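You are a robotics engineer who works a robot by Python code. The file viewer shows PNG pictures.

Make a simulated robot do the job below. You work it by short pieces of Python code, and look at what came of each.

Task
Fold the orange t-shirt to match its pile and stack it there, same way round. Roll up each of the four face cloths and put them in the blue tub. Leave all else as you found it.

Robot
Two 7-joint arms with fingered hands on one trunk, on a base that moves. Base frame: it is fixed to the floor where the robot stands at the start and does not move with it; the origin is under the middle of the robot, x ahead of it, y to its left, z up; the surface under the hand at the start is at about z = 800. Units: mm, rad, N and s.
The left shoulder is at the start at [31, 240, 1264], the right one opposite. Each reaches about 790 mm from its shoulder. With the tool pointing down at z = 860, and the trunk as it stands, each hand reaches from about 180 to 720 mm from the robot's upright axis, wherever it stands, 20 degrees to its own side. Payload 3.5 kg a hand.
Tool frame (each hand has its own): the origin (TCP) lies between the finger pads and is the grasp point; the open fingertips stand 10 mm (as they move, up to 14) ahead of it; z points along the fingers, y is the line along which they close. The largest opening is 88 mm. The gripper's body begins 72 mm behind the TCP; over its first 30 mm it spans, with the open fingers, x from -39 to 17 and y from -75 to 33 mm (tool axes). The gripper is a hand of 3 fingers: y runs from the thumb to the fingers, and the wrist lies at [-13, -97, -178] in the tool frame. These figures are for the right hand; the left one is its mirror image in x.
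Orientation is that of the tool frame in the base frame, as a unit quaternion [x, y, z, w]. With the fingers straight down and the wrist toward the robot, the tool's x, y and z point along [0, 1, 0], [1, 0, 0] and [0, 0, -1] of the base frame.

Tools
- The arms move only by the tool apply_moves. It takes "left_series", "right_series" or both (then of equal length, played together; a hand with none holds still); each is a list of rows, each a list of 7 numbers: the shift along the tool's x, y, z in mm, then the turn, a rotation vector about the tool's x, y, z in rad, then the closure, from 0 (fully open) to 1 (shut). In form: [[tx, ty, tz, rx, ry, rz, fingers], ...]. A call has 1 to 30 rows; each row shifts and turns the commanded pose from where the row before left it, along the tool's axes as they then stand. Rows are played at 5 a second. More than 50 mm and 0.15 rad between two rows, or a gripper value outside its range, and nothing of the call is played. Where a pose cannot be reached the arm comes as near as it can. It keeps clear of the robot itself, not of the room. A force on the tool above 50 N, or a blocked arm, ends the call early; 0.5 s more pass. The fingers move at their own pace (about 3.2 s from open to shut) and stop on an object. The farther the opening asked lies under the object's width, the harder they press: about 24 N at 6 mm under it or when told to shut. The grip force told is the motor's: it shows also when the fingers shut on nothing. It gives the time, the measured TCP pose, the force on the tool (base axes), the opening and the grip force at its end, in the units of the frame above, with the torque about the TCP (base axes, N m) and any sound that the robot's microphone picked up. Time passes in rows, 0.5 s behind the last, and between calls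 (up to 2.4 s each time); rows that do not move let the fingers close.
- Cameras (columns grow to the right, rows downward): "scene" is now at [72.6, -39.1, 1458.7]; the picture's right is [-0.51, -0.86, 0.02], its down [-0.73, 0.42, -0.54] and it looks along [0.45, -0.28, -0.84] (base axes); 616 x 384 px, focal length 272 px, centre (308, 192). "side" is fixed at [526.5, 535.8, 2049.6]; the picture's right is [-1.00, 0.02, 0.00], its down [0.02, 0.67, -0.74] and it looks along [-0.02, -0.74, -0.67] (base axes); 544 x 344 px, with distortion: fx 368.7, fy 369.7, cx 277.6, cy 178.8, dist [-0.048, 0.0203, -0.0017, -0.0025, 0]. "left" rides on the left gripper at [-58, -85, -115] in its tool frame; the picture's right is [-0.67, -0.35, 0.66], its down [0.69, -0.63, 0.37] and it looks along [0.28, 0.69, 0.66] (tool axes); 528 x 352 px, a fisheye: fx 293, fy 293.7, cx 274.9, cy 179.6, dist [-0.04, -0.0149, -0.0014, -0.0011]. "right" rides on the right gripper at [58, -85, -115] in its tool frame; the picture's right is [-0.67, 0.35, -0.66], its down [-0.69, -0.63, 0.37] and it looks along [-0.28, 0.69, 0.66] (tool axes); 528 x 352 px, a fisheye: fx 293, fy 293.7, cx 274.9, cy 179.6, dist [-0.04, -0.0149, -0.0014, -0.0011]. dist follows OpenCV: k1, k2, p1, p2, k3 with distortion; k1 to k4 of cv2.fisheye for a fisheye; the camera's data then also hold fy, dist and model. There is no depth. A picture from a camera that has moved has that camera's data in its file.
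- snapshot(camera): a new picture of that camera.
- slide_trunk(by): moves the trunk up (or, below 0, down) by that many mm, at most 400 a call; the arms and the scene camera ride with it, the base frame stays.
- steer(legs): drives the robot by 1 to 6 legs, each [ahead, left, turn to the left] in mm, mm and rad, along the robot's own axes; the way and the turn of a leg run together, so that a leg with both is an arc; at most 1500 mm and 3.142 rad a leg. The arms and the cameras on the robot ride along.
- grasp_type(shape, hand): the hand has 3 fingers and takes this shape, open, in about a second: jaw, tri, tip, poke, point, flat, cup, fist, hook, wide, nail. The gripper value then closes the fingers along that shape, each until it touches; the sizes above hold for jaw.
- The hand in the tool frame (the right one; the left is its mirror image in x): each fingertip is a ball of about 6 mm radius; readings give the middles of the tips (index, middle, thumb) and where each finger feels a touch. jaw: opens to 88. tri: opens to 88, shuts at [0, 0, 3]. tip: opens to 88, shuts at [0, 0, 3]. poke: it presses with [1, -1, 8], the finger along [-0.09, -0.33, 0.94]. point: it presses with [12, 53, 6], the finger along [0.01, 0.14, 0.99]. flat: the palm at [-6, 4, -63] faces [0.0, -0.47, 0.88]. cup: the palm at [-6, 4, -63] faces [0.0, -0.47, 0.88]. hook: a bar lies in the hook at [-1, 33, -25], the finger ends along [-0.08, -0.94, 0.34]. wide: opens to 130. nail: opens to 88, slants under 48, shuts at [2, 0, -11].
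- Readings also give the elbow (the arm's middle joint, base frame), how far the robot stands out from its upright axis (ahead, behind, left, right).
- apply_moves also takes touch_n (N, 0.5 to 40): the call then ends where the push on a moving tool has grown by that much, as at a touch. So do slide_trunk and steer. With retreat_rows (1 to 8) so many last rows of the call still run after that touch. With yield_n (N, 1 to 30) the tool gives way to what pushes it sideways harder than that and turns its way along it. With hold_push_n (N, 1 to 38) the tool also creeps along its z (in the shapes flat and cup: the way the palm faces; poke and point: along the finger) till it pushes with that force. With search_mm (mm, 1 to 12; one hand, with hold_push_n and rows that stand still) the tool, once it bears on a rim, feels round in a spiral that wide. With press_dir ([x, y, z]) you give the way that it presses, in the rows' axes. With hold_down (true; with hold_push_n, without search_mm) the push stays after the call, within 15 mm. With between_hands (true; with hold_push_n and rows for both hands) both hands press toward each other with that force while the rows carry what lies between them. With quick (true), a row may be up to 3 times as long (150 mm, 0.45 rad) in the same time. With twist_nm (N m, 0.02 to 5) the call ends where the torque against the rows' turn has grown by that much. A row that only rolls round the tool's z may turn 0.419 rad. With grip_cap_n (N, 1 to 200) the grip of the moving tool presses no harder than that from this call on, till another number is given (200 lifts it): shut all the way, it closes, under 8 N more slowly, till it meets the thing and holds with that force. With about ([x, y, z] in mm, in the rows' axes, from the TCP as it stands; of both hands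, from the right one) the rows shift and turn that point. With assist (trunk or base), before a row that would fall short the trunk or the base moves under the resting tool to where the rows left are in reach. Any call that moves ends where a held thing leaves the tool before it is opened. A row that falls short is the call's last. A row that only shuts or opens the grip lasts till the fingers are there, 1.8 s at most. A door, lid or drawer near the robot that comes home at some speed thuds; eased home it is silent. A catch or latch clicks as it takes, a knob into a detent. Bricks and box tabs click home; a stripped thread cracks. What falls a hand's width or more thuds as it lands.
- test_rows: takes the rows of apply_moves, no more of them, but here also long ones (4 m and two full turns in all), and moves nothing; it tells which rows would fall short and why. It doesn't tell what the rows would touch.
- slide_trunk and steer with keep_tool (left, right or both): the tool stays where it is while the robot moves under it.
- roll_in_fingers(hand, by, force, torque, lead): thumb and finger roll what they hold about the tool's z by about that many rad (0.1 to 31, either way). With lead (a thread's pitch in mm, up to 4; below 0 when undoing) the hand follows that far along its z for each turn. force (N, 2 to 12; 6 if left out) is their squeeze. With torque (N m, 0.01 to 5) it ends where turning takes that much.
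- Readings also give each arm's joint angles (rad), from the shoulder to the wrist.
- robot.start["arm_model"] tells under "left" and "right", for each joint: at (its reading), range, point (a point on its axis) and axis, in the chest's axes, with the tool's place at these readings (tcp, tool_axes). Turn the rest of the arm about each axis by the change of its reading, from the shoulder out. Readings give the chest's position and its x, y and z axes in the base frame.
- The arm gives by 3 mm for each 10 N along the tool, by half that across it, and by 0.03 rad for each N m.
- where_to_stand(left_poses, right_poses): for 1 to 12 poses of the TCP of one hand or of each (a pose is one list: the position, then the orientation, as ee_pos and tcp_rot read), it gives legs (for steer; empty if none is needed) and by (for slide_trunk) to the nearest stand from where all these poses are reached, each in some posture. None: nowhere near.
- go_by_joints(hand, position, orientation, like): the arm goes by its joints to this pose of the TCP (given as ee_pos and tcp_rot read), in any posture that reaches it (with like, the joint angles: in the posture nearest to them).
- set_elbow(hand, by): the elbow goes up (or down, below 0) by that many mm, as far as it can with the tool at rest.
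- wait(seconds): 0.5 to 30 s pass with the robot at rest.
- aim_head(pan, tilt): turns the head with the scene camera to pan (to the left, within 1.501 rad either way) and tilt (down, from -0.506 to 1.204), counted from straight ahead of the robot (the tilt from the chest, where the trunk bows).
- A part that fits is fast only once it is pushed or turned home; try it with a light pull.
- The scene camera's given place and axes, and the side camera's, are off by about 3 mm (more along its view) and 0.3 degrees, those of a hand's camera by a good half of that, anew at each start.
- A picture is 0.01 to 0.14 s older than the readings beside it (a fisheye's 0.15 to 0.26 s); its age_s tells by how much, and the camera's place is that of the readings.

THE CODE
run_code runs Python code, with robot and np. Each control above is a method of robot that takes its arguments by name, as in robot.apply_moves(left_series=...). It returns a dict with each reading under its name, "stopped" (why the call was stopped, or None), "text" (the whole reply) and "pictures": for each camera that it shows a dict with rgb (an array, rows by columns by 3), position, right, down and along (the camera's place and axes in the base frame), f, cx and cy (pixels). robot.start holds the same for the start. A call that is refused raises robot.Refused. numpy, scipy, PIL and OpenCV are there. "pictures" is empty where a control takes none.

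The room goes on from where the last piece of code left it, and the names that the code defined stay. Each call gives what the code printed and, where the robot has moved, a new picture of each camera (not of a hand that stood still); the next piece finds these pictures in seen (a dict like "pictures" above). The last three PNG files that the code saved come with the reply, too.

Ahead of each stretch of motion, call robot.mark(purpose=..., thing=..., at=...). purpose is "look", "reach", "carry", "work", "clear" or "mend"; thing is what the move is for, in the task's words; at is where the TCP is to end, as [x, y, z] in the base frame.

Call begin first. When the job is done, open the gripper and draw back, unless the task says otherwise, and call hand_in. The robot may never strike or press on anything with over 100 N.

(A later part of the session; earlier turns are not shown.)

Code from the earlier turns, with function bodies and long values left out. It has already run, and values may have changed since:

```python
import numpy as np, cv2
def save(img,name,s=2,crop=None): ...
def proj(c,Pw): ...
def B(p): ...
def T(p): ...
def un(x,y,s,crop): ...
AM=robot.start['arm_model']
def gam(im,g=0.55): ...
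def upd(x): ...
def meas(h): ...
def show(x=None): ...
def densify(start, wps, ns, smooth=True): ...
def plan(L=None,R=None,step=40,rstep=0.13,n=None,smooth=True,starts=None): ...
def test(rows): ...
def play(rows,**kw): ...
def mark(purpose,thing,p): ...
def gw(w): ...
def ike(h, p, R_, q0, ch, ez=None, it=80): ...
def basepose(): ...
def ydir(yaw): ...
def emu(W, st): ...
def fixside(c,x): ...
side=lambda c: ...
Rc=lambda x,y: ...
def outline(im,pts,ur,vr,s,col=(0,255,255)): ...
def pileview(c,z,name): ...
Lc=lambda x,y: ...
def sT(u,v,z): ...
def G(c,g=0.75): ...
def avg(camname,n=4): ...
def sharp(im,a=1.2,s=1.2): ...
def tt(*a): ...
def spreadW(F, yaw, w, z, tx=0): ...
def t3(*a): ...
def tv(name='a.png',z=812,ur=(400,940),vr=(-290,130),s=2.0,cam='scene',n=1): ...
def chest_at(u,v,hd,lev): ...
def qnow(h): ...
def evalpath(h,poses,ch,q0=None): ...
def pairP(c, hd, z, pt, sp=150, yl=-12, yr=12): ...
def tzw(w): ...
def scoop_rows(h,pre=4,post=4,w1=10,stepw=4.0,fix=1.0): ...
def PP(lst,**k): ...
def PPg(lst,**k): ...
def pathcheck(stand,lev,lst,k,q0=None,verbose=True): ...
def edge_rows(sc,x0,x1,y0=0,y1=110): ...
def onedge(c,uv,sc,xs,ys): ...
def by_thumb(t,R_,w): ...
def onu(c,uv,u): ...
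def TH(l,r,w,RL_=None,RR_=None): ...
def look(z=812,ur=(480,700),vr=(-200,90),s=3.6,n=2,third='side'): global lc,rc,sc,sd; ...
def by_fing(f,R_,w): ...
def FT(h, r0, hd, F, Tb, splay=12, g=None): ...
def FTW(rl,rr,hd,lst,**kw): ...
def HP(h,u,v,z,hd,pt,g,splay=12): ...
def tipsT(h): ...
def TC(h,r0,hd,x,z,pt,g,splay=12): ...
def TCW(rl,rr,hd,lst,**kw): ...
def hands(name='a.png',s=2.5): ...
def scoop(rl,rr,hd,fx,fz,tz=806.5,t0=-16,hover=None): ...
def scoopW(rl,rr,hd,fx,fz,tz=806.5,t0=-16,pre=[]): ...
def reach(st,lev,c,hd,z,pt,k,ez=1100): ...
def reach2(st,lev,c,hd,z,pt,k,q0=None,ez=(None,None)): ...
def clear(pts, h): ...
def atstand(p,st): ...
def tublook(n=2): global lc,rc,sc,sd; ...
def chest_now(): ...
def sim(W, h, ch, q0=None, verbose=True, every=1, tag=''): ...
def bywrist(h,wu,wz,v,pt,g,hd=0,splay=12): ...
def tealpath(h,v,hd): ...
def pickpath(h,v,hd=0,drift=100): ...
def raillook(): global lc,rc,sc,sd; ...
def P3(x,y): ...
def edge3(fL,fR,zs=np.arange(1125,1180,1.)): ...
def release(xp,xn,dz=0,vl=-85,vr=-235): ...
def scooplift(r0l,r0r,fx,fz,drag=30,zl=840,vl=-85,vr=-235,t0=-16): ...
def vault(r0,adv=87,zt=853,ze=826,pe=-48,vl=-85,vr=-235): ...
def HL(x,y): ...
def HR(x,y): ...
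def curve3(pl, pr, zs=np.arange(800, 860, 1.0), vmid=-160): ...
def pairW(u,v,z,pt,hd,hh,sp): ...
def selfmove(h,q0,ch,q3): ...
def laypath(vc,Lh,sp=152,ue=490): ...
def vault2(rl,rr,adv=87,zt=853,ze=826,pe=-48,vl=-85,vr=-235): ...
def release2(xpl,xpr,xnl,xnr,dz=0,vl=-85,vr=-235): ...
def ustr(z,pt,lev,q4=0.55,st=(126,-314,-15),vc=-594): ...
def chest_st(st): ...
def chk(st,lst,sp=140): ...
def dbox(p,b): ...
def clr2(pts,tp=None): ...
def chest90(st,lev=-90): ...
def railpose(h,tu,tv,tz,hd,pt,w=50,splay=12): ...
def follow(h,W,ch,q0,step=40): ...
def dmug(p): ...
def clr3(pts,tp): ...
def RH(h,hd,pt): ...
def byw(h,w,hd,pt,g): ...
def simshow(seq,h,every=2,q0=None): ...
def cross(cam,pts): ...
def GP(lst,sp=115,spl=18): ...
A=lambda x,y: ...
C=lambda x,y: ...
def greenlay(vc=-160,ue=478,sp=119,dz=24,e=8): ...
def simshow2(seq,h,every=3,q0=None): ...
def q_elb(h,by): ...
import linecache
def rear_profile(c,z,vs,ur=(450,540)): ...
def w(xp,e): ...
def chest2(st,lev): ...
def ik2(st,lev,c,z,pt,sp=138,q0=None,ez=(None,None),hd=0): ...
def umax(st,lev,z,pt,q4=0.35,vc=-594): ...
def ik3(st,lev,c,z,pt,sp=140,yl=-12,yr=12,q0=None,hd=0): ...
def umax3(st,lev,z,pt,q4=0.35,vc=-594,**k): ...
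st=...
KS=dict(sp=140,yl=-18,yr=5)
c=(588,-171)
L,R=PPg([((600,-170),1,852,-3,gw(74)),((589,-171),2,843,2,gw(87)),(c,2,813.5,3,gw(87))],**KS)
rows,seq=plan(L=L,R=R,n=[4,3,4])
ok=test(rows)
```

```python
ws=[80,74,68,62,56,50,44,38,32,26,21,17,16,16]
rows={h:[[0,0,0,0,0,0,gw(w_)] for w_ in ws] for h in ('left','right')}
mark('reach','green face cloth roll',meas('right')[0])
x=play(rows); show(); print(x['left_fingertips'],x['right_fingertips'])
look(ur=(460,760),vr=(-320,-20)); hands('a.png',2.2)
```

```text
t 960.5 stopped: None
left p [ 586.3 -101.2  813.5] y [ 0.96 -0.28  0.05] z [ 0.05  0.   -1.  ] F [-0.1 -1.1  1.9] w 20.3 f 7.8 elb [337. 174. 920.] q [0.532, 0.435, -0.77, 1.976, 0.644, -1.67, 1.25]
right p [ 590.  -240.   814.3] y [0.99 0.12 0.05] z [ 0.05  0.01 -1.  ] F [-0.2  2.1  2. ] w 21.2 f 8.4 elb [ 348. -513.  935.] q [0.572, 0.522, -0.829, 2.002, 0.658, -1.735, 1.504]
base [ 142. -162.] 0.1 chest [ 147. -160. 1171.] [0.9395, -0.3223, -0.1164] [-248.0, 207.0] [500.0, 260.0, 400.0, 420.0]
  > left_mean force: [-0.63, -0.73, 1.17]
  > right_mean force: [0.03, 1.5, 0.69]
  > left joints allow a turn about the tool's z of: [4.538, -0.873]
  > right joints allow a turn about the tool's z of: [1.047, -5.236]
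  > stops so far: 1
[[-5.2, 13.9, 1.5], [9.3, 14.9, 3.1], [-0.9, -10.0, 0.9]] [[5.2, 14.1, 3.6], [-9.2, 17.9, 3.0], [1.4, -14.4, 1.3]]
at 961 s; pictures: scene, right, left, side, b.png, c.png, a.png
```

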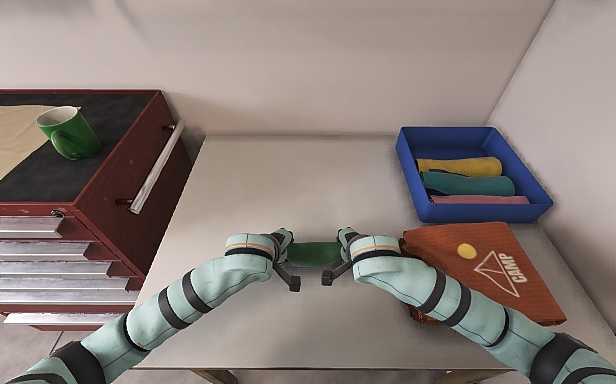

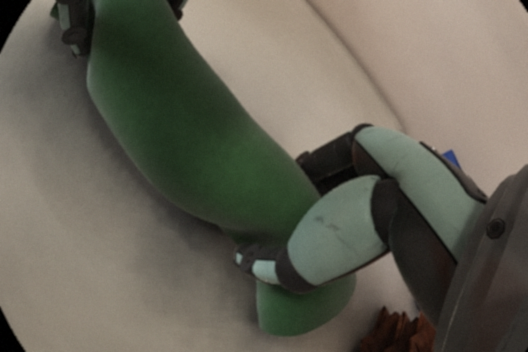

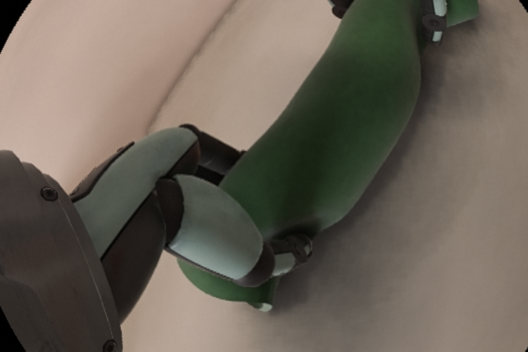

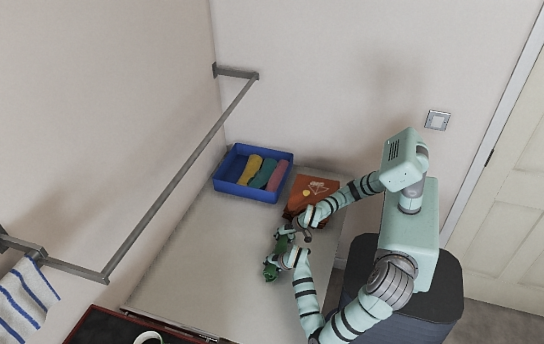

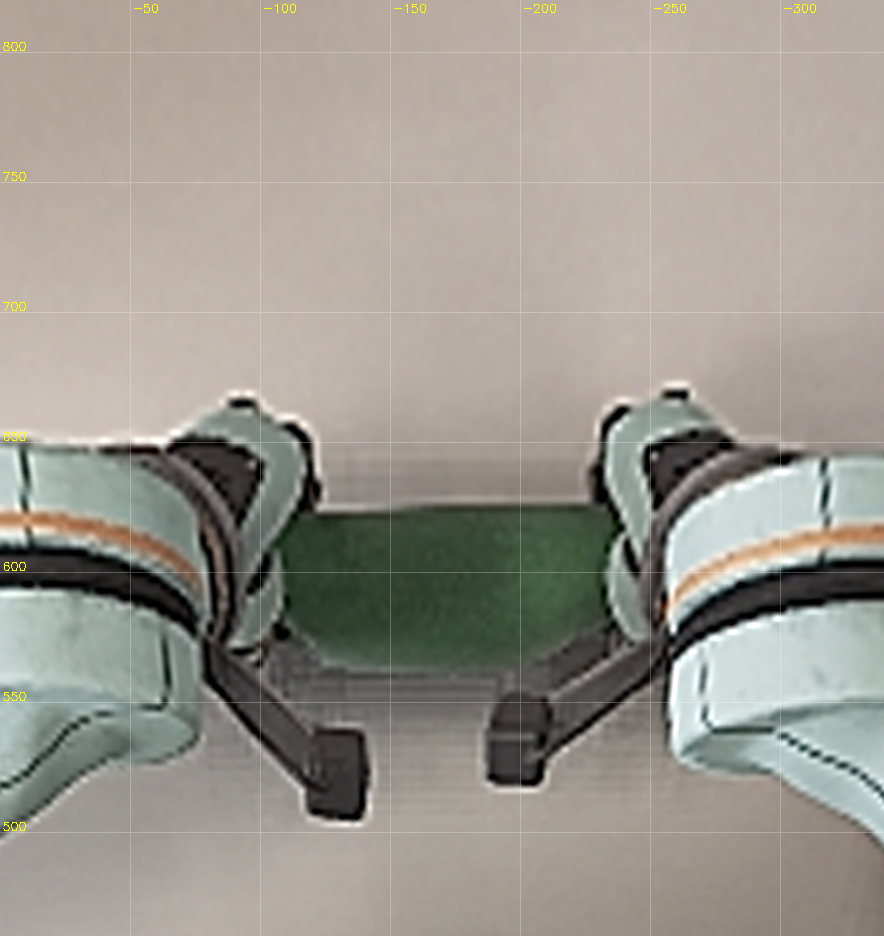

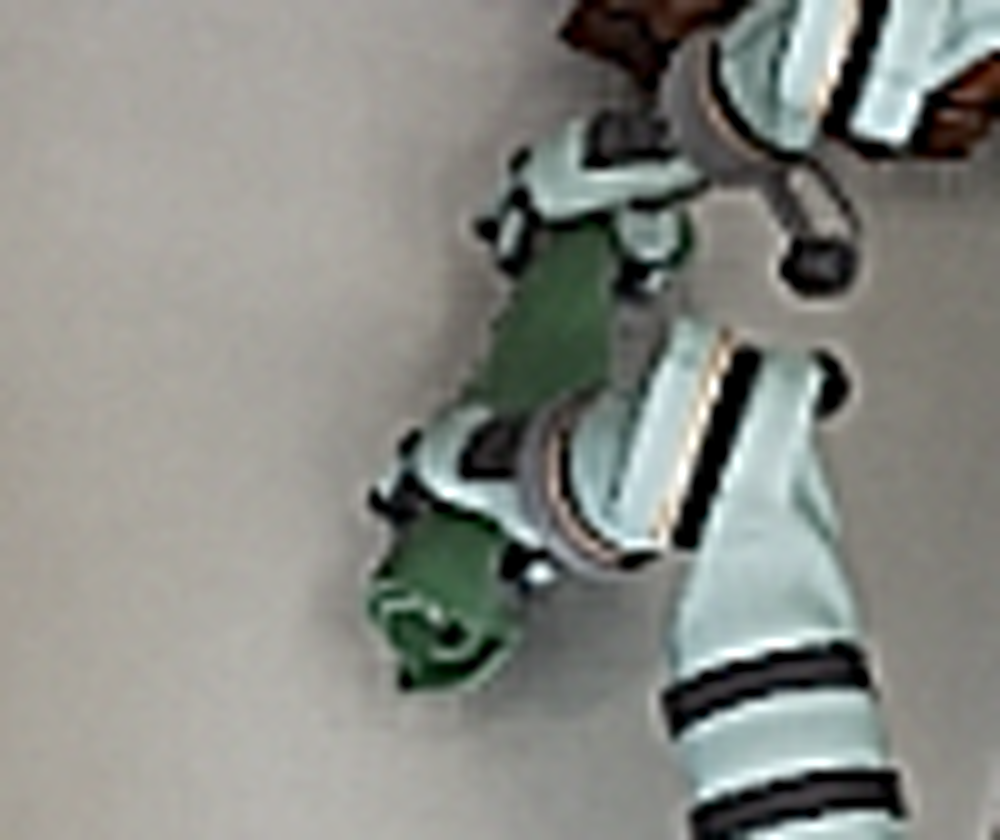

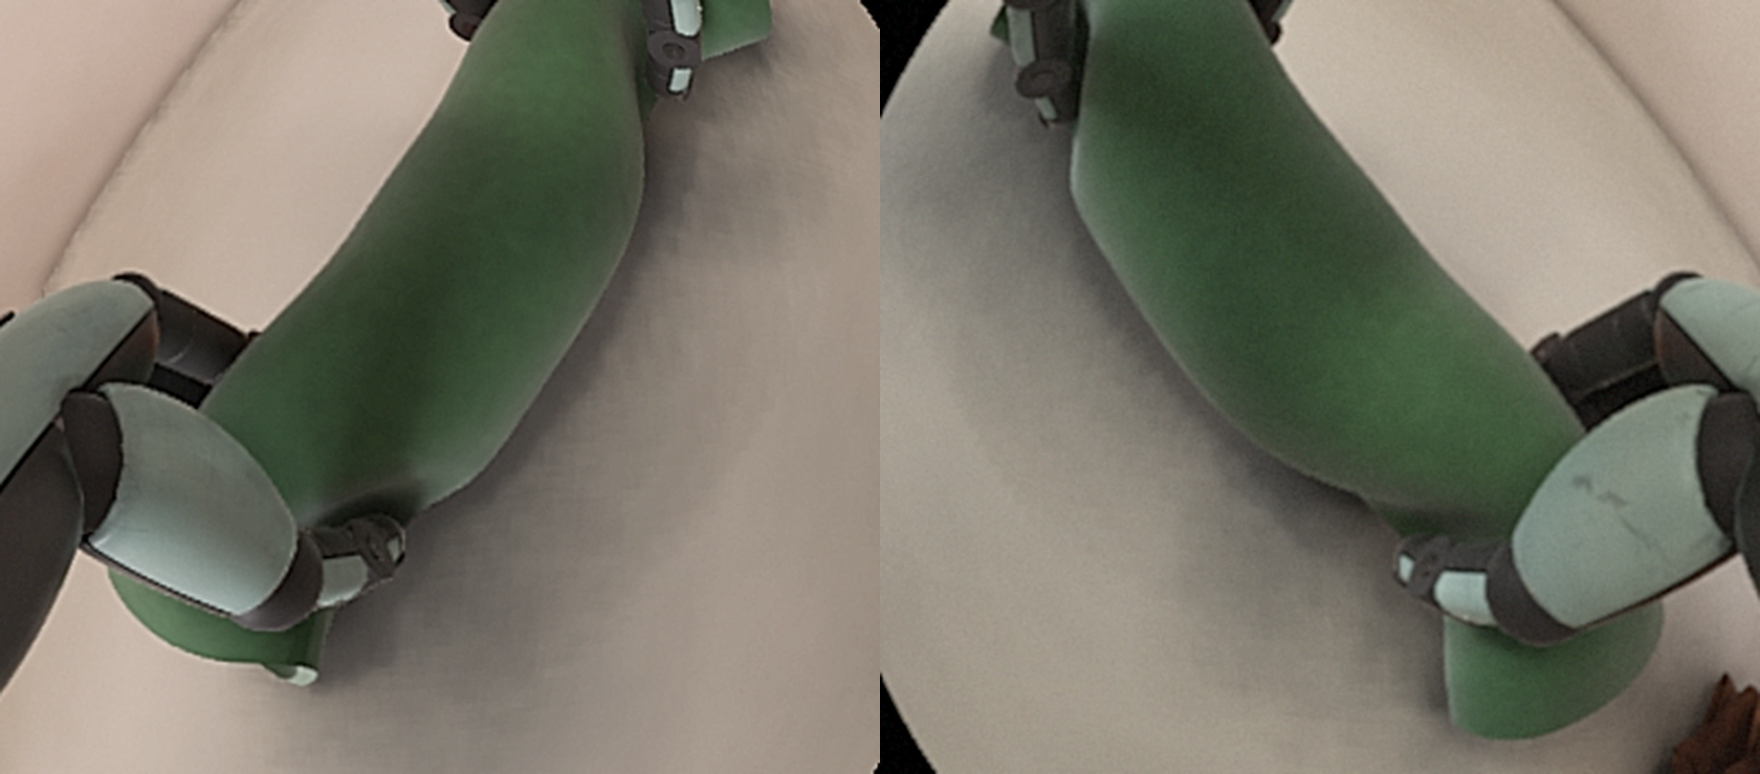

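```python
g=gw(15)
stG=(128,-378,-12.2)
def simpath(W,h,ch,q0,every=3,tag=''):
    o=sim(W,h,ch,q0=q0,verbose=False)
    for i,(a,s_) in enumerate(zip(o,W)):
        if i%every==every-1 or i==len(o)-1: print(tag,h[0],i,np.round(s_[0]),'e%.0f'%a[1],a[0].round(1),'elb',a[2][3].round(0),clear(a[2],h),'tab'+clr3(a[2],s_[0]).split('tab')[1],'cab'+clr3(a[2],s_[0]).split('cab')[1].split('mug')[0])
    return o[-1][0]
def simtrunk(h,pose,q,l0,l1,n=5):
    b,h0=basepose()
    for lev in np.linspace(l0,l1,n+1)[1:]:
        q,e,pts=ike(h,pose[0],pose[1],q,chest2((b[0],b[1],h0),lev),None,it=40)
        print('  trunk',h[0],round(lev),'e%.0f'%e,q.round(1),'elb',pts[3].round(0),clear(pts,h),clr3(pts,pose[0]))
    return q
Lt,Rt_=PPg([((940,-592),0,970,26,g)],**KS); Le,Re=emu(Lt,stG),emu(Rt_,stG); print(Le[0][0],Re[0][0])
L0,R0=PPg([((592,-171),2,836,3,g),((625,-175),3,895,7,g),((720,-183),6,950,14,g),((835,-190),9,968,20,g)],**KS)
rows,seq=plan(L=L0,R=R0,step=[9,22,32,32]); test(rows)
for h,W,by in (('left',L0,0),('right',R0,0),('left',L0,90),('right',R0,60)):
    print('--',h,by)
    q=simpath(seq[h],h,chest_now(),q_elb(h,by) if by else qnow(h)); q=simtrunk(h,W[-1],q,-90,-230,4)
```

```text
[ 966.12142483 -129.85315617  970.        ] [ 995.89267987 -266.65108149  970.        ]
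15 rows; ['every row is in reach']
-- left 0
 l 2 [ 590. -101.  836.] e0 [ 0.6  0.4 -0.7  2.   0.7 -1.8  1.3] elb [346. 170. 922.] pile 309 rim 463 wall 708 tab 123 cab 285 han 293 
 l 5 [ 610. -104.  880.] e0 [ 0.6  0.4 -0.7  2.   0.8 -1.9  1.3] elb [367. 159. 932.] pile 322 rim 467 wall 703 tab 132 cab 273 han 285 
 l 8 [ 660. -109.  926.] e0 [ 0.8  0.4 -0.6  1.9  0.8 -1.9  1.3] elb [403. 142. 957.] pile 333 rim 460 wall 693 tab 157 cab 252 han 265 
 l 11 [ 739. -115.  957.] e0 [ 1.   0.3 -0.6  1.7  0.7 -1.7  1.2] elb [443. 124. 996.] pile 334 rim 440 wall 681 tab 196 cab 236 han 249 
 l 14 [ 824. -121.  968.] e0 [ 1.2  0.3 -0.7  1.2  0.6 -1.4  1.1] elb [ 474.   94. 1042.] pile 328 rim 419 wall 668 tab 236 cab 250 han 260 
  trunk l -125 e0 [ 1.2  0.3 -0.6  1.4  0.6 -1.5  1.1] elb [ 493.   96. 1006.] pile 328 rim 419 wall 668 cab 230 han 229 mug 333 tab 206
  trunk l -160 e0 [ 1.3  0.3 -0.5  1.5  0.7 -1.7  1.1] elb [512.  93. 972.] pile 328 rim 419 wall 668 cab 220 han 204 mug 323 tab 172
  trunk l -195 e0 [ 1.4  0.3 -0.5  1.5  0.8 -1.9  1.2] elb [532.  86. 941.] pile 328 rim 419 wall 668 cab 219 han 188 mug 319 tab 141
  trunk l -230 e0 [ 1.5  0.3 -0.4  1.6  0.9 -2.   1.2] elb [553.  73. 913.] pile 328 rim 419 wall 668 cab 226 han 183 mug 324 tab 113
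-- right 0
 r 2 [ 594. -241.  836.] e0 [ 0.6  0.5 -0.8  2.   0.7 -1.8  1.5] elb [ 357. -511.  940.] pile 71 rim 296 wall 259 tab 122 cab 550 han 493 
 r 5 [ 617. -244.  880.] e0 [ 0.7  0.5 -0.7  2.1  0.8 -1.9  1.5] elb [ 376. -510.  954.] pile 77 rim 293 wall 260 tab 154 cab 552 han 497 
 r 8 [ 671. -249.  926.] e0 [ 0.8  0.6 -0.7  2.   0.8 -1.8  1.4] elb [ 407. -510.  983.] pile 90 rim 277 wall 260 tab 183 cab 558 han 504 
 r 11 [ 755. -254.  957.] e0 [ 0.9  0.6 -0.6  1.7  0.8 -1.5  1.2] elb [ 440. -500. 1018.] pile 123 rim 255 wall 270 tab 218 cab 569 han 516 
 r 14 [ 846. -259.  968.] e0 [ 1.1  0.5 -0.7  1.3  0.8 -1.1  0.9] elb [ 471. -469. 1054.] pile 159 rim 238 wall 301 tab 235 cab 578 han 526 
  trunk r -125 e0 [ 1.2  0.6 -0.6  1.4  0.8 -1.2  0.9] elb [ 488. -480. 1023.] pile 128 rim 220 wall 290 cab 578 han 526 mug 619 tab 223
  trunk r -160 e0 [ 1.3  0.6 -0.6  1.5  0.9 -1.4  1. ] elb [ 507. -486.  994.] pile 99 rim 199 wall 284 cab 578 han 526 mug 619 tab 194
  trunk r -195 e0 [ 1.4  0.6 -0.5  1.6  1.  -1.5  1. ] elb [ 527. -488.  967.] pile 72 rim 177 wall 282 cab 578 han 526 mug 619 tab 167
  trunk r -230 e0 [ 1.5  0.7 -0.5  1.6  1.1 -1.7  1.1] elb [ 548. -486.  942.] pile 47 rim 154 wall 284 cab 578 han 526 mug 619 tab 142
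-- left 90
 l 2 [ 590. -101.  836.] e0 [ 0.9  0.7 -1.2  2.   0.8 -1.6  1.7] elb [ 423.  217. 1019.] pile 309 rim 463 wall 708 tab 123 cab 204 han 250 
 l 5 [ 610. -104.  880.] e0 [ 1.   0.7 -1.1  2.   0.9 -1.7  1.7] elb [ 437.  213. 1038.] pile 322 rim 467 wall 703 tab 163 cab 199 han 250 
 l 8 [ 660. -109.  926.] e0 [ 1.1  0.7 -1.1  1.9  0.9 -1.7  1.7] elb [ 458.  198. 1063.] pile 333 rim 460 wall 693 tab 206 cab 199 han 250 
 l 11 [ 739. -115.  957.] e0 [ 1.2  0.6 -1.1  1.7  0.9 -1.5  1.5] elb [ 478.  169. 1085.] pile 334 rim 440 wall 681 tab 231 cab 212 han 256 
 l 14 [ 824. -121.  968.] e0 [ 1.3  0.5 -1.1  1.3  0.8 -1.3  1.4] elb [ 495.  122. 1104.] pile 328 rim 419 wall 668 tab 237 cab 245 han 273 
  trunk l -125 e0 [ 1.4  0.5 -1.   1.4  0.9 -1.4  1.4] elb [ 512.  133. 1076.] pile 328 rim 419 wall 668 cab 214 han 239 mug 294 tab 237
  trunk l -160 e0 [ 1.5  0.6 -1.   1.5  0.9 -1.5  1.4] elb [ 529.  139. 1049.] pile 328 rim 419 wall 668 cab 190 han 208 mug 276 tab 237
  trunk l -195 e0 [ 1.6  0.6 -0.9  1.5  1.  -1.7  1.4] elb [ 546.  141. 1023.] pile 328 rim 419 wall 668 cab 172 han 179 mug 264 tab 223
  trunk l -230 e0 [ 1.7  0.7 -0.8  1.6  1.2 -1.8  1.5] elb [564. 140. 998.] pile 328 rim 419 wall 668 cab 161 han 154 mug 254 tab 198
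-- right 60
 r 2 [ 594. -241.  836.] e0 [ 0.8  0.7 -1.1  2.   0.8 -1.7  1.8] elb [ 406. -540. 1004.] pile 110 rim 285 wall 230 tab 122 cab 550 han 493 
 r 5 [ 617. -244.  880.] e0 [ 0.9  0.7 -1.   2.1  0.9 -1.7  1.8] elb [ 420. -544. 1025.] pile 130 rim 288 wall 226 tab 163 cab 552 han 497 
 r 8 [ 671. -249.  926.] e0 [ 1.   0.8 -1.   2.   0.9 -1.6  1.6] elb [ 437. -544. 1054.] pile 159 rim 283 wall 226 tab 205 cab 558 han 504 
 r 11 [ 755. -254.  957.] e0 [ 1.1  0.7 -0.9  1.7  0.9 -1.3  1.4] elb [ 457. -528. 1077.] pile 182 rim 267 wall 242 tab 230 cab 569 han 516 
 r 14 [ 846. -259.  968.] e0 [ 1.2  0.6 -1.   1.3  0.8 -1.   1. ] elb [ 481. -489. 1096.] pile 201 rim 248 wall 281 tab 235 cab 578 han 526 
  trunk r -125 e0 [ 1.3  0.7 -0.9  1.4  0.9 -1.1  1.1] elb [ 496. -503. 1070.] pile 175 rim 235 wall 267 cab 578 han 526 mug 619 tab 235
  trunk r -160 e0 [ 1.4  0.8 -0.9  1.5  1.  -1.2  1.1] elb [ 512. -512. 1045.] pile 150 rim 220 wall 258 cab 578 han 526 mug 619 tab 235
  trunk r -195 e0 [ 1.5  0.8 -0.8  1.6  1.1 -1.4  1.2] elb [ 527. -517. 1019.] pile 124 rim 203 wall 253 cab 578 han 526 mug 619 tab 219
  trunk r -230 e0 [ 1.6  0.9 -0.8  1.6  1.2 -1.5  1.2] elb [ 544. -520.  997.] pile 102 rim 185 wall 250 cab 578 han 526 mug 619 tab 197
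at 961 s; pictures: scene, side
```

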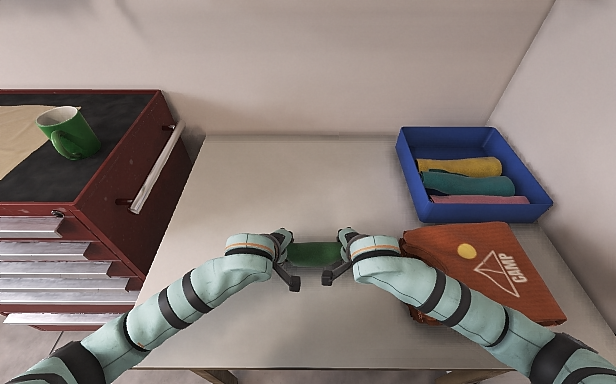

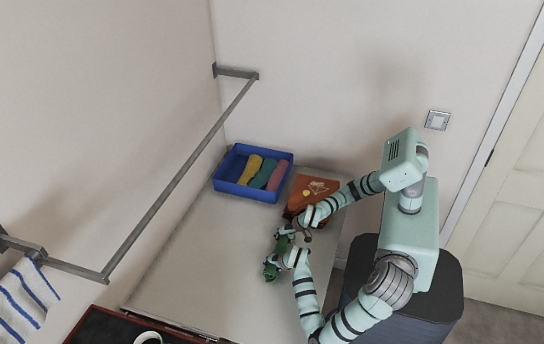

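```python
L0,R0=PPg([((592,-171),2,836,3,g),((625,-175),3,895,7,g),((725,-183),6,955,14,g),((872,-192),10,985,22,g)],**KS)
rows,seq=plan(L=L0,R=R0,step=[9,22,32,32]); test(rows)
b,h0=basepose()
W2=PPg([((946,-594),0,930,26,g),((946,-594),0,885,26,g),((942,-594),0,836,25,g)],**KS)
for h,i,by in (('left',0,0),('left',0,60),('right',1,0),('right',1,30)):
    print('--',h,by); W=(L0,R0)[i]
    q=simpath(seq[h],h,chest_now(),q_elb(h,by) if by else qnow(h),every=20); q=simtrunk(h,W[-1],q,-90,-230,2)
    s2=densify(W[-1],(Le,Re)[i],[5],True); q=simpath(s2,h,chest2((b[0],b[1],h0),-230),q,every=5,tag='str')
    s3=densify((Lt,Rt_)[i][0],W2[i],[2,2,2],True); q=simpath([(Lt,Rt_)[i][0]]+list(s3),h,chest2(stG,-230),q,every=2,tag='tub')
```

```text
16 rows; ['every row is in reach']
-- left 0
 l 15 [ 860. -123.  985.] e0 [ 1.3  0.3 -0.7  1.   0.5 -1.2  1. ] elb [ 487.   73. 1070.] pile 336 rim 421 wall 663 tab 251 cab 270 han 279 
  trunk l -160 e0 [ 1.4  0.3 -0.5  1.3  0.7 -1.6  1.1] elb [522.  78. 997.] pile 336 rim 421 wall 663 cab 232 han 217 mug 329 tab 197
  trunk l -230 e0 [ 1.6  0.3 -0.4  1.4  0.8 -1.9  1.1] elb [560.  60. 936.] pile 335 rim 421 wall 663 cab 237 han 193 mug 327 tab 136
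str l 4 [ 966. -130.  970.] e0 [ 1.8  0.2 -0.5  0.7  0.6 -1.2  0.9] elb [ 566.   17. 1009.] pile 334 rim 394 wall 648 tab 209 cab 282 han 250 
tub l 1 [ 944. -523.  951.] e0 [ 1.8  0.2 -0.5  0.6  0.5 -1.2  0.9] elb [ 579. -295. 1002.] pile 120 rim 171 wall 289 tab 202 cab 552 han 519 
tub l 3 [ 946. -524.  908.] e0 [ 1.7  0.2 -0.6  0.6  0.5 -1.1  0.9] elb [ 578. -293.  980.] pile 97 rim 138 wall 288 tab 169 cab 550 han 515 
tub l 5 [ 945. -524.  861.] e0 [ 1.7  0.2 -0.6  0.6  0.4 -1.   0.9] elb [ 574. -292.  959.] pile 71 rim 99 wall 288 tab 122 cab 550 han 513 
tub l 6 [ 942. -524.  836.] e0 [ 1.6  0.2 -0.6  0.6  0.4 -1.   0.9] elb [ 572. -292.  948.] pile 56 rim 78 wall 288 tab 98 cab 550 han 513 
-- left 60
 l 15 [ 860. -123.  985.] e0 [ 1.4  0.4 -1.   1.   0.7 -1.2  1.2] elb [ 498.   90. 1103.] pile 336 rim 421 wall 663 tab 251 cab 267 han 285 
  trunk l -160 e0 [ 1.5  0.5 -0.8  1.3  0.8 -1.5  1.2] elb [ 532.  106. 1036.] pile 336 rim 421 wall 663 cab 212 han 214 mug 300 tab 236
  trunk l -230 e0 [ 1.7  0.5 -0.6  1.4  1.  -1.8  1.3] elb [567. 101. 977.] pile 336 rim 421 wall 663 cab 195 han 167 mug 285 tab 177
str l 4 [ 966. -130.  970.] e0 [ 1.9  0.3 -0.8  0.7  0.7 -1.2  0.9] elb [ 568.   28. 1024.] pile 339 rim 394 wall 648 tab 222 cab 273 han 246 
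tub l 1 [ 944. -523.  951.] e0 [ 1.8  0.3 -0.8  0.6  0.7 -1.1  0.9] elb [ 584. -286. 1016.] pile 134 rim 177 wall 289 tab 211 cab 549 han 515 
tub l 3 [ 946. -524.  908.] e0 [ 1.8  0.3 -0.8  0.6  0.7 -1.1  1. ] elb [ 583. -284.  995.] pile 110 rim 142 wall 288 tab 169 cab 547 han 511 
tub l 5 [ 945. -524.  861.] e0 [ 1.7  0.3 -0.9  0.6  0.6 -1.   1. ] elb [ 580. -284.  973.] pile 81 rim 102 wall 288 tab 122 cab 547 han 509 
tub l 6 [ 942. -524.  836.] e0 [ 1.7  0.3 -0.9  0.6  0.6 -1.   1.1] elb [ 578. -285.  961.] pile 66 rim 80 wall 288 tab 98 cab 547 han 509 
-- right 0
 r 15 [ 884. -261.  985.] e0 [ 1.2  0.5 -0.7  1.   0.8 -0.9  0.7] elb [ 486. -448. 1078.] pile 183 rim 246 wall 322 tab 250 cab 584 han 533 
  trunk r -160 e0 [ 1.4  0.6 -0.6  1.3  0.9 -1.2  0.8] elb [ 519. -470. 1016.] pile 121 rim 204 wall 300 cab 584 han 533 mug 623 tab 216
  trunk r -230 e0 [ 1.5  0.6 -0.5  1.4  1.1 -1.5  0.9] elb [ 556. -472.  960.] pile 65 rim 156 wall 298 cab 584 han 533 mug 623 tab 160
str r 4 [ 996. -267.  970.] e0 [ 1.8  0.5 -0.5  0.6  1.  -0.9  0.3] elb [ 573. -397. 1016.] pile 121 rim 182 wall 373 tab 216 cab 591 han 537 
tub r 1 [ 944. -663.  951.] e0 [ 1.8  0.4 -0.5  0.5  1.  -0.9  0.3] elb [ 499. -695. 1010.] pile 138 rim 168 wall 75 tab 210 cab 968 han 908 
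tub r 3 [ 946. -664.  908.] e0 [ 1.7  0.4 -0.5  0.5  1.  -0.8  0.2] elb [ 498. -696.  988.] pile 125 rim 134 wall 74 tab 167 cab 968 han 905 
tub r 5 [ 945. -664.  861.] e0 [ 1.6  0.4 -0.5  0.5  0.9 -0.7  0.2] elb [ 495. -693.  967.] pile 112 rim 96 wall 77 tab 121 cab 968 han 903 
tub r 6 [ 942. -664.  836.] e0 [ 1.6  0.4 -0.6  0.5  0.9 -0.7  0.2] elb [ 493. -693.  955.] pile 104 rim 76 wall 77 tab 96 cab 968 han 903 
-- right 30
 r 15 [ 884. -261.  985.] e0 [ 1.3  0.5 -0.8  1.   0.8 -0.9  0.8] elb [ 490. -457. 1094.] pile 199 rim 250 wall 313 tab 250 cab 584 han 533 
  trunk r -160 e0 [ 1.4  0.7 -0.7  1.3  1.  -1.2  0.9] elb [ 521. -483. 1037.] pile 142 rim 214 wall 287 cab 584 han 533 mug 623 tab 237
  trunk r -230 e0 [ 1.6  0.7 -0.6  1.4  1.1 -1.5  1. ] elb [ 555. -487.  978.] pile 83 rim 166 wall 283 cab 584 han 533 mug 623 tab 178
str r 4 [ 996. -267.  970.] e0 [ 1.8  0.5 -0.6  0.6  1.1 -0.9  0.3] elb [ 573. -401. 1020.] pile 125 rim 184 wall 369 tab 220 cab 591 han 537 
tub r 1 [ 944. -663.  951.] e0 [ 1.8  0.5 -0.6  0.5  1.1 -0.8  0.3] elb [ 499. -699. 1014.] pile 142 rim 170 wall 71 tab 210 cab 968 han 908 
tub r 3 [ 946. -664.  908.] e0 [ 1.7  0.4 -0.6  0.5  1.  -0.8  0.3] elb [ 497. -700.  992.] pile 129 rim 135 wall 70 tab 167 cab 968 han 905 
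tub r 5 [ 945. -664.  861.] e0 [ 1.7  0.4 -0.7  0.5  1.  -0.7  0.2] elb [ 495. -697.  971.] pile 116 rim 98 wall 73 tab 121 cab 968 han 903 
tub r 6 [ 942. -664.  836.] e0 [ 1.6  0.4 -0.7  0.5  1.  -0.6  0.2] elb [ 493. -696.  959.] pile 106 rim 78 wall 74 tab 96 cab 968 han 903
at 961 s; pictures: scene, side
```

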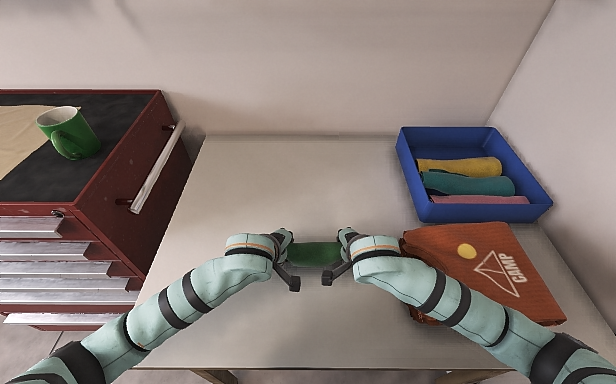

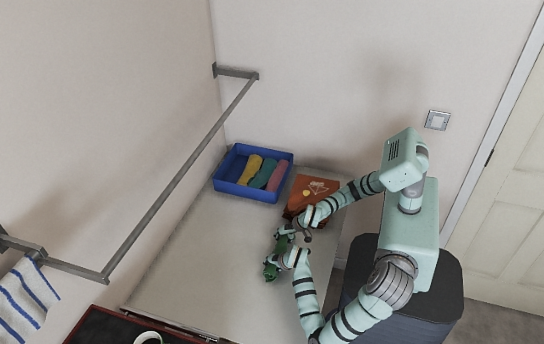

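```python
mark('carry','green face cloth roll',(952,-664,836))
x=play(rows); show()
sc=avg('scene',2); sd=avg('side',3); lc=avg('left',2); rc=avg('right',2); hands('a.png',2.2)
q=proj(side(sd),B([872,-192,970])).round().astype(int); save(gam(sharp(sd['rgb']),0.7),'c.png',10,(q[0]-50,q[1]-45,q[0]+50,q[1]+45)); q1=q
q=proj(sc,B([872,-192,970])).round().astype(int); save(gam(sharp(sc['rgb'],.6),0.7),'b.png',6,(q[0]-90,max(0,q[1]-60),q[0]+90,q[1]+60)); q2=q
```

```text
t 964.7 stopped: None
left p [ 860.1 -122.7  986.5] y [ 0.92 -0.15  0.36] z [ 0.37  0.06 -0.93] F [ 1.1 -1.3 -0.9] w 13.6 f 0.2 elb [ 485.   75. 1069.] q [1.248, 0.274, -0.667, 1.073, 0.527, -1.244, 1.042]
right p [ 884.8 -260.7  984.2] y [0.9  0.24 0.37] z [ 0.37  0.06 -0.93] F [-2.7  1.9  0.7] w 11.3 f 0.7 elb [ 485. -449. 1078.] q [1.222, 0.463, -0.672, 1.044, 0.777, -0.956, 0.73]
base [ 142. -162.] 0.1 chest [ 149. -160. 1172.] [0.9393, -0.3222, -0.1176] [-248.0, 207.0] [780.0, 260.0, 310.0, 370.0]
  > left joints allow a turn about the tool's z of: [1.222, -0.873]
  > right joints allow a turn about the tool's z of: [1.222, -0.873]
  > stops so far: 1
at 965 s; pictures: scene, right, left, side, a.png, c.png, b.png
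```

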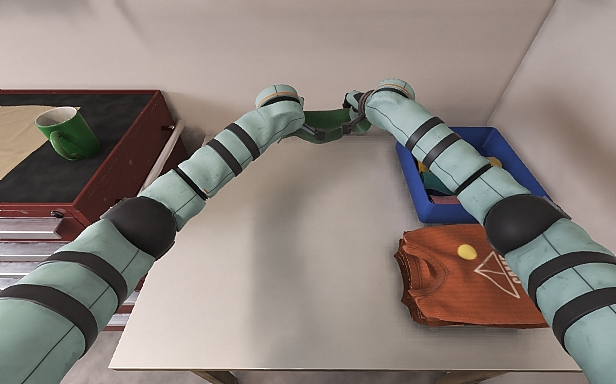

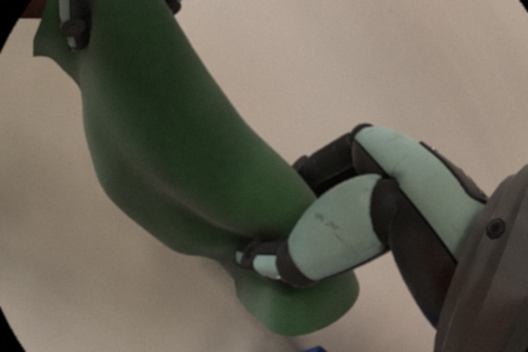

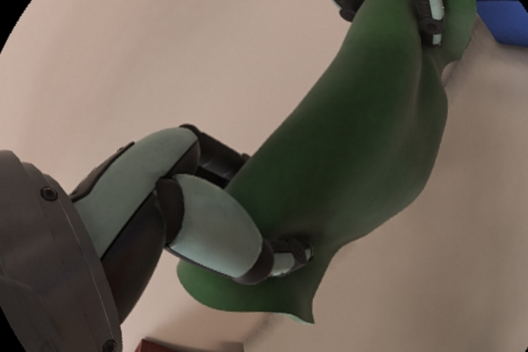

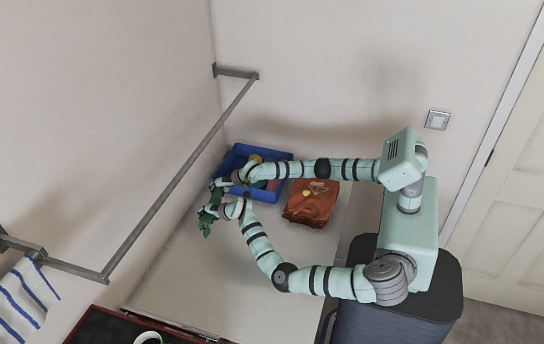

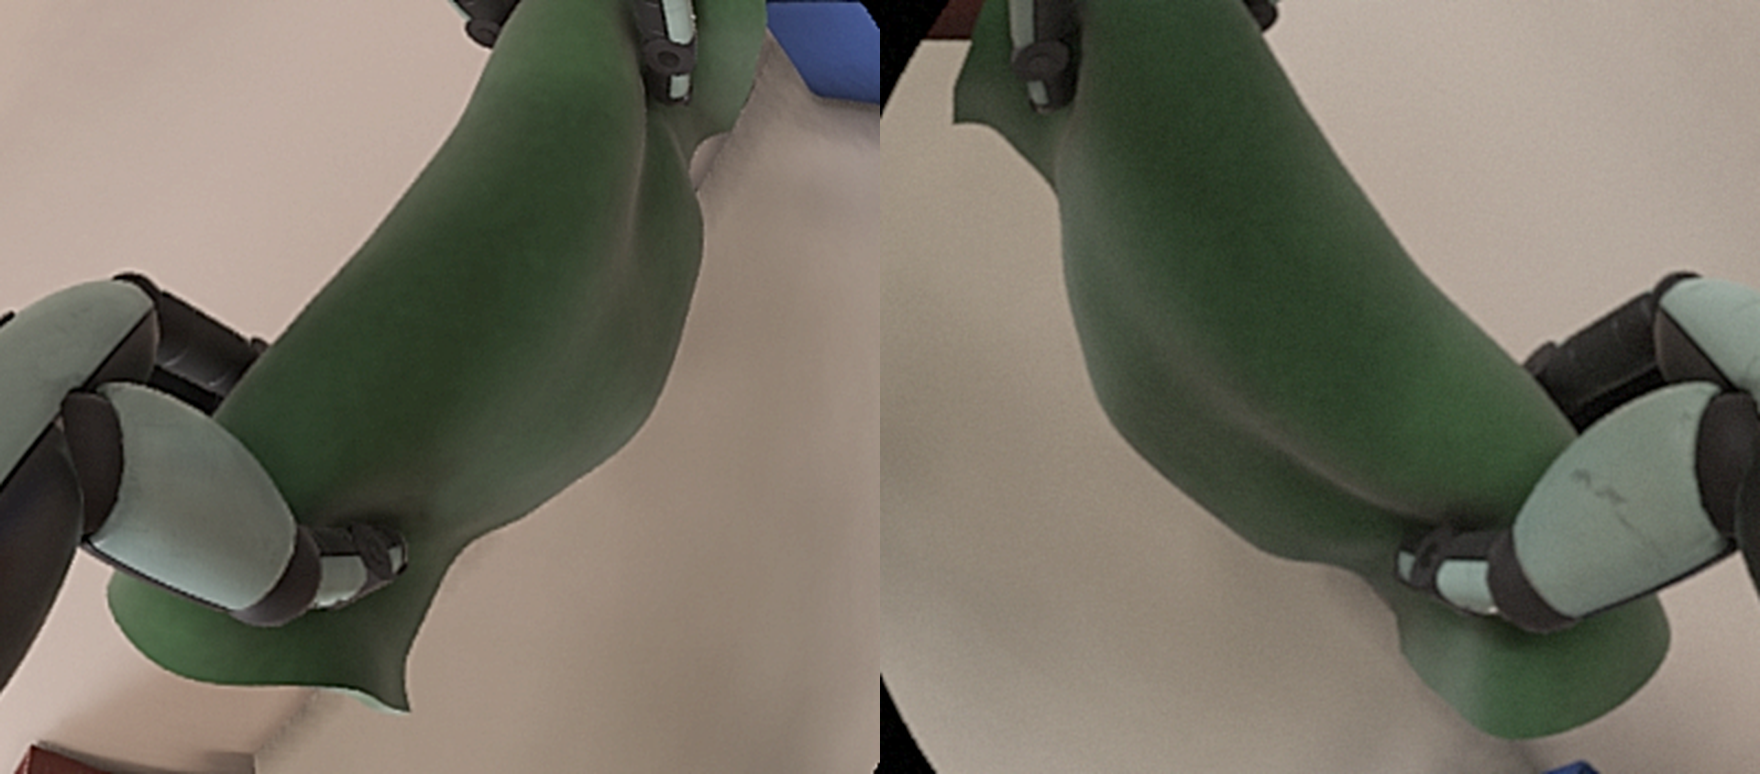

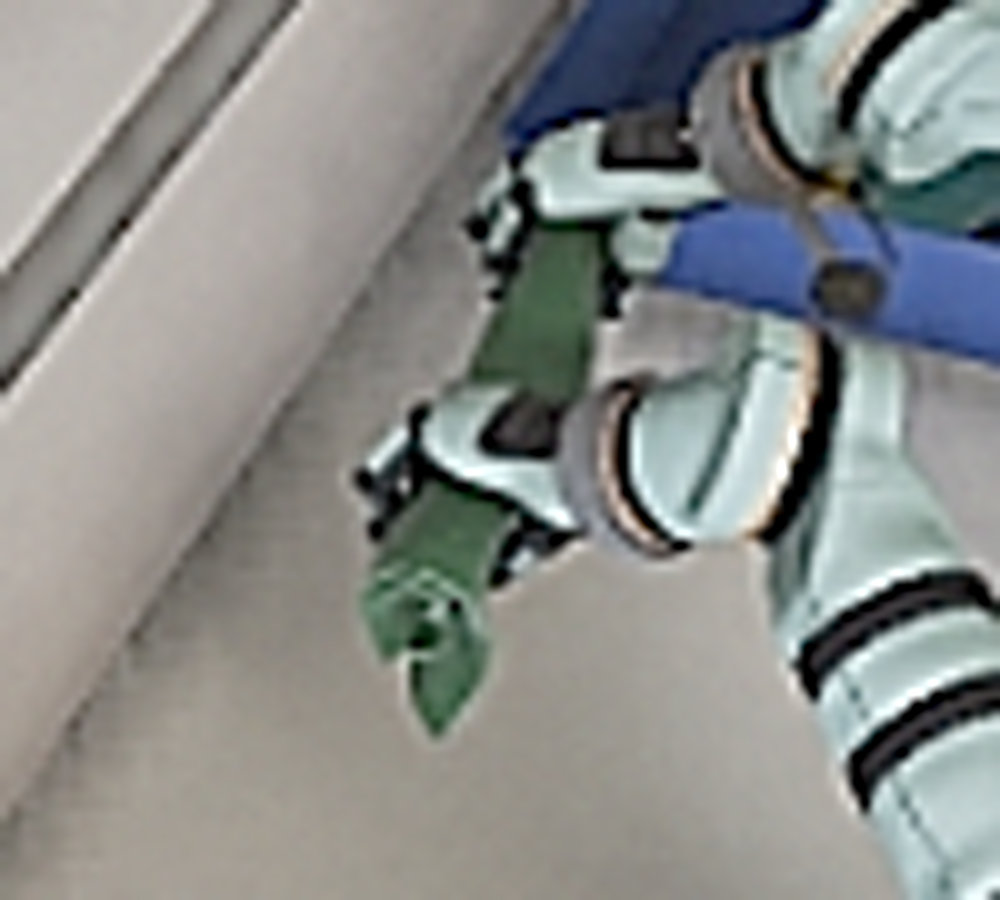

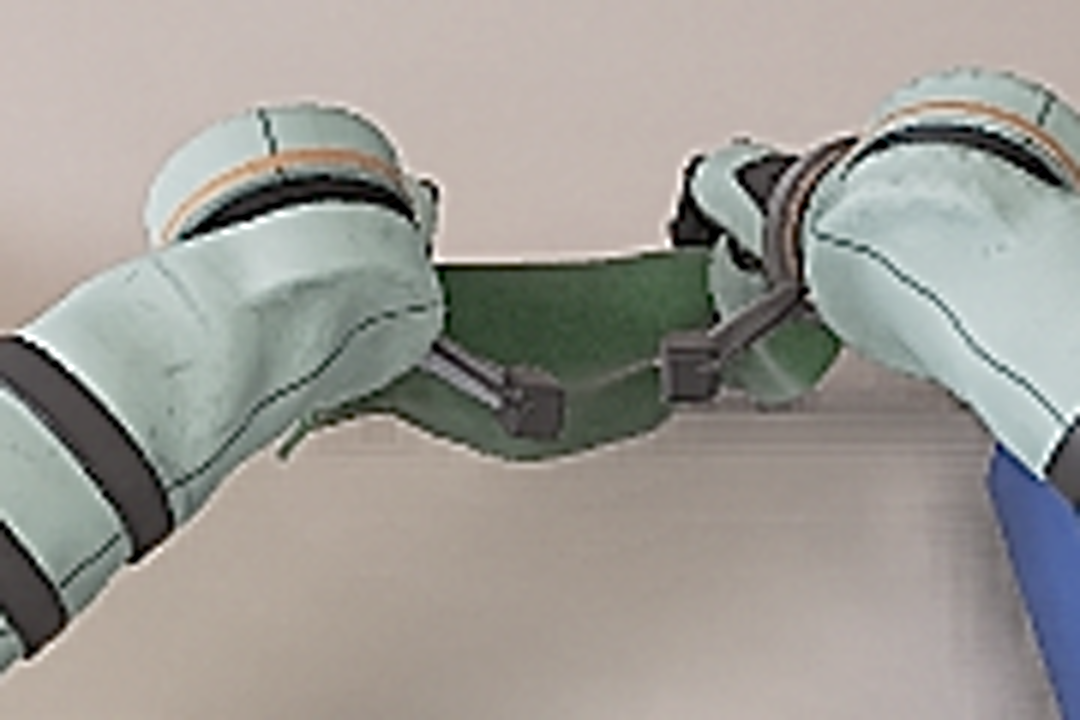

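```python
a=un(437,738,10,(q1[0]-50,q1[1]-45)); b_=un(283,461,6,(q2[0]-90,max(0,q2[1]-60)))
print('left corner',t3((side(sd),a),(sc,b_)), t3((lc,(128+409/2.2,712/2.2)),(rc,((954-880)/2.2,123/2.2))))
print('mid',t3((lc,(128+640/2.2,430/2.2)),(rc,((1112-880)/2.2,420/2.2))), t3((lc,(128+640/2.2,430/2.2)),(sc,un(535,460,6,(q2[0]-90,max(0,q2[1]-60))))))
print('right',t3((lc,(128+732/2.2,130/2.2)),(rc,((1470-880)/2.2,718/2.2))))
print(meas('left')[0],meas('right')[0]); print(x['left_fingertips'],x['right_fingertips'])
b,h0=basepose()
Lt,Rt_=PPg([((949,-592),0,970,26,g)],**KS); Le,Re=emu(Lt,stG),emu(Rt_,stG); print(Le[0][0],Re[0][0])
W2=PPg([((954,-594),0,930,26,g),((954,-594),0,885,26,g),((950,-594),0,838,25,g)],**KS)
for h,i,by in (('left',0,50),('right',1,15)):
    print('--',h,by); P0=(*meas(h),g)
    q=q_elb(h,by); q=simtrunk(h,P0,q,-90,-230,2)
    s2=densify(P0,(Le,Re)[i],[5],True); q=simpath(s2,h,chest2((b[0],b[1],h0),-230),q,every=5,tag='str')
    s3=densify((Lt,Rt_)[i][0],W2[i],[2,2,2],True); q=simpath([(Lt,Rt_)[i][0]]+list(s3),h,chest2(stG,-230),q,every=1,tag='tub')
```

```text
left corner (array([853. , -79.4, 931.9]), [1.4, 1.4]) (array([845.7, -82.5, 939.9]), [0.0, 0.0])
mid (array([ 880.9, -182.3,  909.3]), [0.5, 0.5]) (array([ 881. , -186.3,  909.6]), [4.2, 4.2])
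right (array([1133.9, -461.2,  744.3]), [10.3, 10.3])
[ 860.10392259 -122.71414894  986.5       ] [ 884.82371531 -260.72292347  984.2       ]
[[-5.2, 13.3, 2.4], [9.5, 12.7, 2.9], [-0.8, -12.8, 1.5]] [[5.2, 11.4, 3.8], [-9.2, 12.1, 3.1], [0.8, -13.4, 3.5]]
[ 974.91557717 -127.93928977  970.        ] [1004.68683221 -264.7372151   970.        ]
-- left 50
  trunk l -160 e0 [ 1.5  0.5 -0.9  1.3  0.9 -1.4  1.3] elb [ 535.  116. 1058.] pile 337 rim 422 wall 663 cab 210 han 222 mug 291 tab 252
  trunk l -230 e0 [ 1.7  0.6 -0.8  1.4  1.  -1.7  1.3] elb [568. 115. 997.] pile 338 rim 422 wall 663 cab 184 han 168 mug 273 tab 197
str l 4 [ 975. -128.  970.] e0 [ 1.9  0.3 -0.9  0.5  0.8 -1.1  0.9] elb [ 566.   18. 1038.] pile 342 rim 396 wall 650 tab 227 cab 286 han 262 
tub l 0 [ 949. -522.  970.] e0 [ 1.9  0.3 -0.9  0.5  0.8 -1.1  0.9] elb [ 581. -293. 1038.] pile 153 rim 196 wall 290 tab 225 cab 552 han 522 
tub l 1 [ 952. -523.  951.] e0 [ 1.9  0.3 -0.9  0.5  0.8 -1.   0.9] elb [ 579. -297. 1030.] pile 143 rim 181 wall 289 tab 211 cab 553 han 523 
tub l 2 [ 954. -524.  930.] e0 [ 1.9  0.3 -0.9  0.5  0.8 -1.   0.9] elb [ 579. -297. 1020.] pile 132 rim 164 wall 288 tab 191 cab 553 han 522 
tub l 3 [ 954. -524.  908.] e0 [ 1.8  0.3 -0.9  0.5  0.7 -1.   1. ] elb [ 580. -295. 1008.] pile 118 rim 145 wall 288 tab 169 cab 552 han 519 
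tub l 4 [ 954. -524.  885.] e0 [ 1.8  0.3 -0.9  0.5  0.7 -0.9  1. ] elb [ 579. -295.  996.] pile 104 rim 125 wall 288 tab 146 cab 551 han 518 
tub l 5 [ 953. -524.  862.] e0 [ 1.8  0.2 -1.   0.5  0.7 -0.9  1. ] elb [ 577. -296.  986.] pile 91 rim 105 wall 288 tab 123 cab 552 han 518 
tub l 6 [ 950. -524.  838.] e0 [ 1.7  0.2 -1.   0.5  0.6 -0.9  1. ] elb [ 575. -297.  975.] pile 76 rim 83 wall 288 tab 100 cab 552 han 517 
-- right 15
  trunk r -160 e0 [ 1.4  0.6 -0.7  1.3  1.  -1.2  0.9] elb [ 521. -480. 1032.] pile 137 rim 212 wall 290 cab 582 han 532 mug 622 tab 232
  trunk r -230 e0 [ 1.6  0.7 -0.6  1.4  1.1 -1.5  1. ] elb [ 555. -484.  977.] pile 82 rim 165 wall 286 cab 582 han 532 mug 622 tab 177
str r 4 [1005. -265.  970.] e0 [ 1.9  0.4 -0.6  0.4  1.1 -0.8  0.2] elb [ 572. -376. 1038.] pile 135 rim 202 wall 378 tab 227 cab 589 han 535 
tub r 0 [ 949. -662.  970.] e0 [ 1.9  0.4 -0.6  0.4  1.1 -0.8  0.2] elb [ 502. -679. 1038.] pile 151 rim 190 wall 87 tab 229 cab 967 han 909 
tub r 1 [ 952. -663.  951.] e0 [ 1.9  0.4 -0.6  0.3  1.1 -0.8  0.1] elb [ 504. -671. 1034.] pile 146 rim 177 wall 86 tab 210 cab 968 han 908 
tub r 2 [ 954. -664.  930.] e0 [ 1.8  0.4 -0.6  0.3  1.1 -0.7  0.1] elb [ 504. -669. 1026.] pile 140 rim 160 wall 85 tab 189 cab 968 han 906 
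tub r 3 [ 954. -664.  908.] e0 [ 1.8  0.4 -0.6  0.3  1.1 -0.7  0.1] elb [ 504. -673. 1011.] pile 131 rim 141 wall 85 tab 167 cab 968 han 905 
tub r 4 [ 954. -664.  885.] e0 [ 1.8  0.4 -0.6  0.3  1.1 -0.6  0.1] elb [ 503. -671. 1001.] pile 124 rim 122 wall 85 tab 144 cab 968 han 903 
tub r 5 [ 953. -664.  862.] e0 [ 1.8  0.3 -0.6  0.2  1.1 -0.6 -0. ] elb [ 504. -662.  997.] pile 116 rim 106 wall 85 tab 121 cab 960 han 903 
tub r 6 [ 950. -664.  838.] e0 [ 1.7  0.3 -0.6  0.2  1.2 -0.5 -0.1] elb [ 504. -658.  988.] pile 103 rim 87 wall 85 tab 98 cab 957 han 899
at 965 s; pictures: none, as the robot has not moved
```

```python
x=upd(robot.set_elbow(hand='left',by=50)); print(x['stopped'],T(x['left_elbow']))
x=upd(robot.set_elbow(hand='right',by=15)); print(x['stopped'],T(x['right_elbow']))
if not x['stopped']:
    x=upd(robot.slide_trunk(by=-140,keep_tool='both'))
show()
def chk2(st,lst):
    ch=chest_st(st); qs={h:qnow(h) for h in ('left','right')}
    for c,z,pt in lst:
        s=''
        for i,h in enumerate(('left','right')):
            p,R_,g_=pairP(c,0,z,pt,**KS)[i]; q,e,pts=ike(h,p,R_,qs[h],ch,None,it=60); qs[h]=q
            s+=' | e%.0f q4 %.2f elb %s %s'%(e,q[3],pts[3].round(0),clear(pts,h))
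        print(c,z,pt,s)
chk2(stG,[((944,-592),978,26),((948,-592),978,26),((952,-594),930,26),((952,-594),885,26),((947,-594),838,25),((944,-594),825,25)])
```

```text
None [ 498.01853752   96.2597854  1114.        ]
None [ 487.26488998 -456.7000405  1090.        ]
t 970.1 stopped: None
left p [ 859.4 -122.8  987.4] y [ 0.92 -0.15  0.36] z [ 0.37  0.07 -0.93] F [-0.3  0.2 -0.3] w 13.6 f 1.2 elb [ 563.  122. 1015.] q [1.721, 0.602, -0.829, 1.435, 1.065, -1.695, 1.354]
right p [ 884.  -260.6  984.7] y [0.89 0.25 0.37] z [ 0.37  0.06 -0.93] F [-2.7  1.4  0.4] w 11.3 f 0.9 elb [ 550. -492.  990.] q [1.573, 0.733, -0.642, 1.431, 1.117, -1.436, 0.99]
base [ 142. -162.] 0.1 chest [ 207. -160. 1021.] [0.8991, -0.3084, -0.3106] [-108.0, 347.0] [780.0, 260.0, 350.0, 410.0]
  > stops so far: 1
(944, -592) 978 26  | e0 q4 0.61 elb [ 584. -283. 1048.] pile 165 rim 206 wall 290 | e0 q4 0.53 elb [ 500. -698. 1037.] pile 157 rim 195 wall 72
(948, -592) 978 26  | e0 q4 0.55 elb [ 581. -289. 1051.] pile 166 rim 206 wall 290 | e0 q4 0.44 elb [ 502. -687. 1043.] pile 158 rim 197 wall 83
(952, -594) 930 26  | e0 q4 0.54 elb [ 581. -291. 1027.] pile 138 rim 167 wall 288 | e0 q4 0.42 elb [ 502. -685. 1020.] pile 142 rim 159 wall 85
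(952, -594) 885 26  | e0 q4 0.53 elb [ 581. -290. 1004.] pile 110 rim 126 wall 288 | e0 q4 0.41 elb [ 501. -685.  997.] pile 128 rim 121 wall 85
(947, -594) 838 25  | e0 q4 0.52 elb [ 577. -292.  982.] pile 82 rim 84 wall 288 | e0 q4 0.39 elb [ 499. -682.  976.] pile 107 rim 84 wall 85
(944, -594) 825 25  | e0 q4 0.53 elb [ 577. -290.  975.] pile 73 rim 71 wall 288 | e0 q4 0.43 elb [ 496. -688.  966.] pile 102 rim 72 wall 82
at 970 s; pictures: scene, side
```

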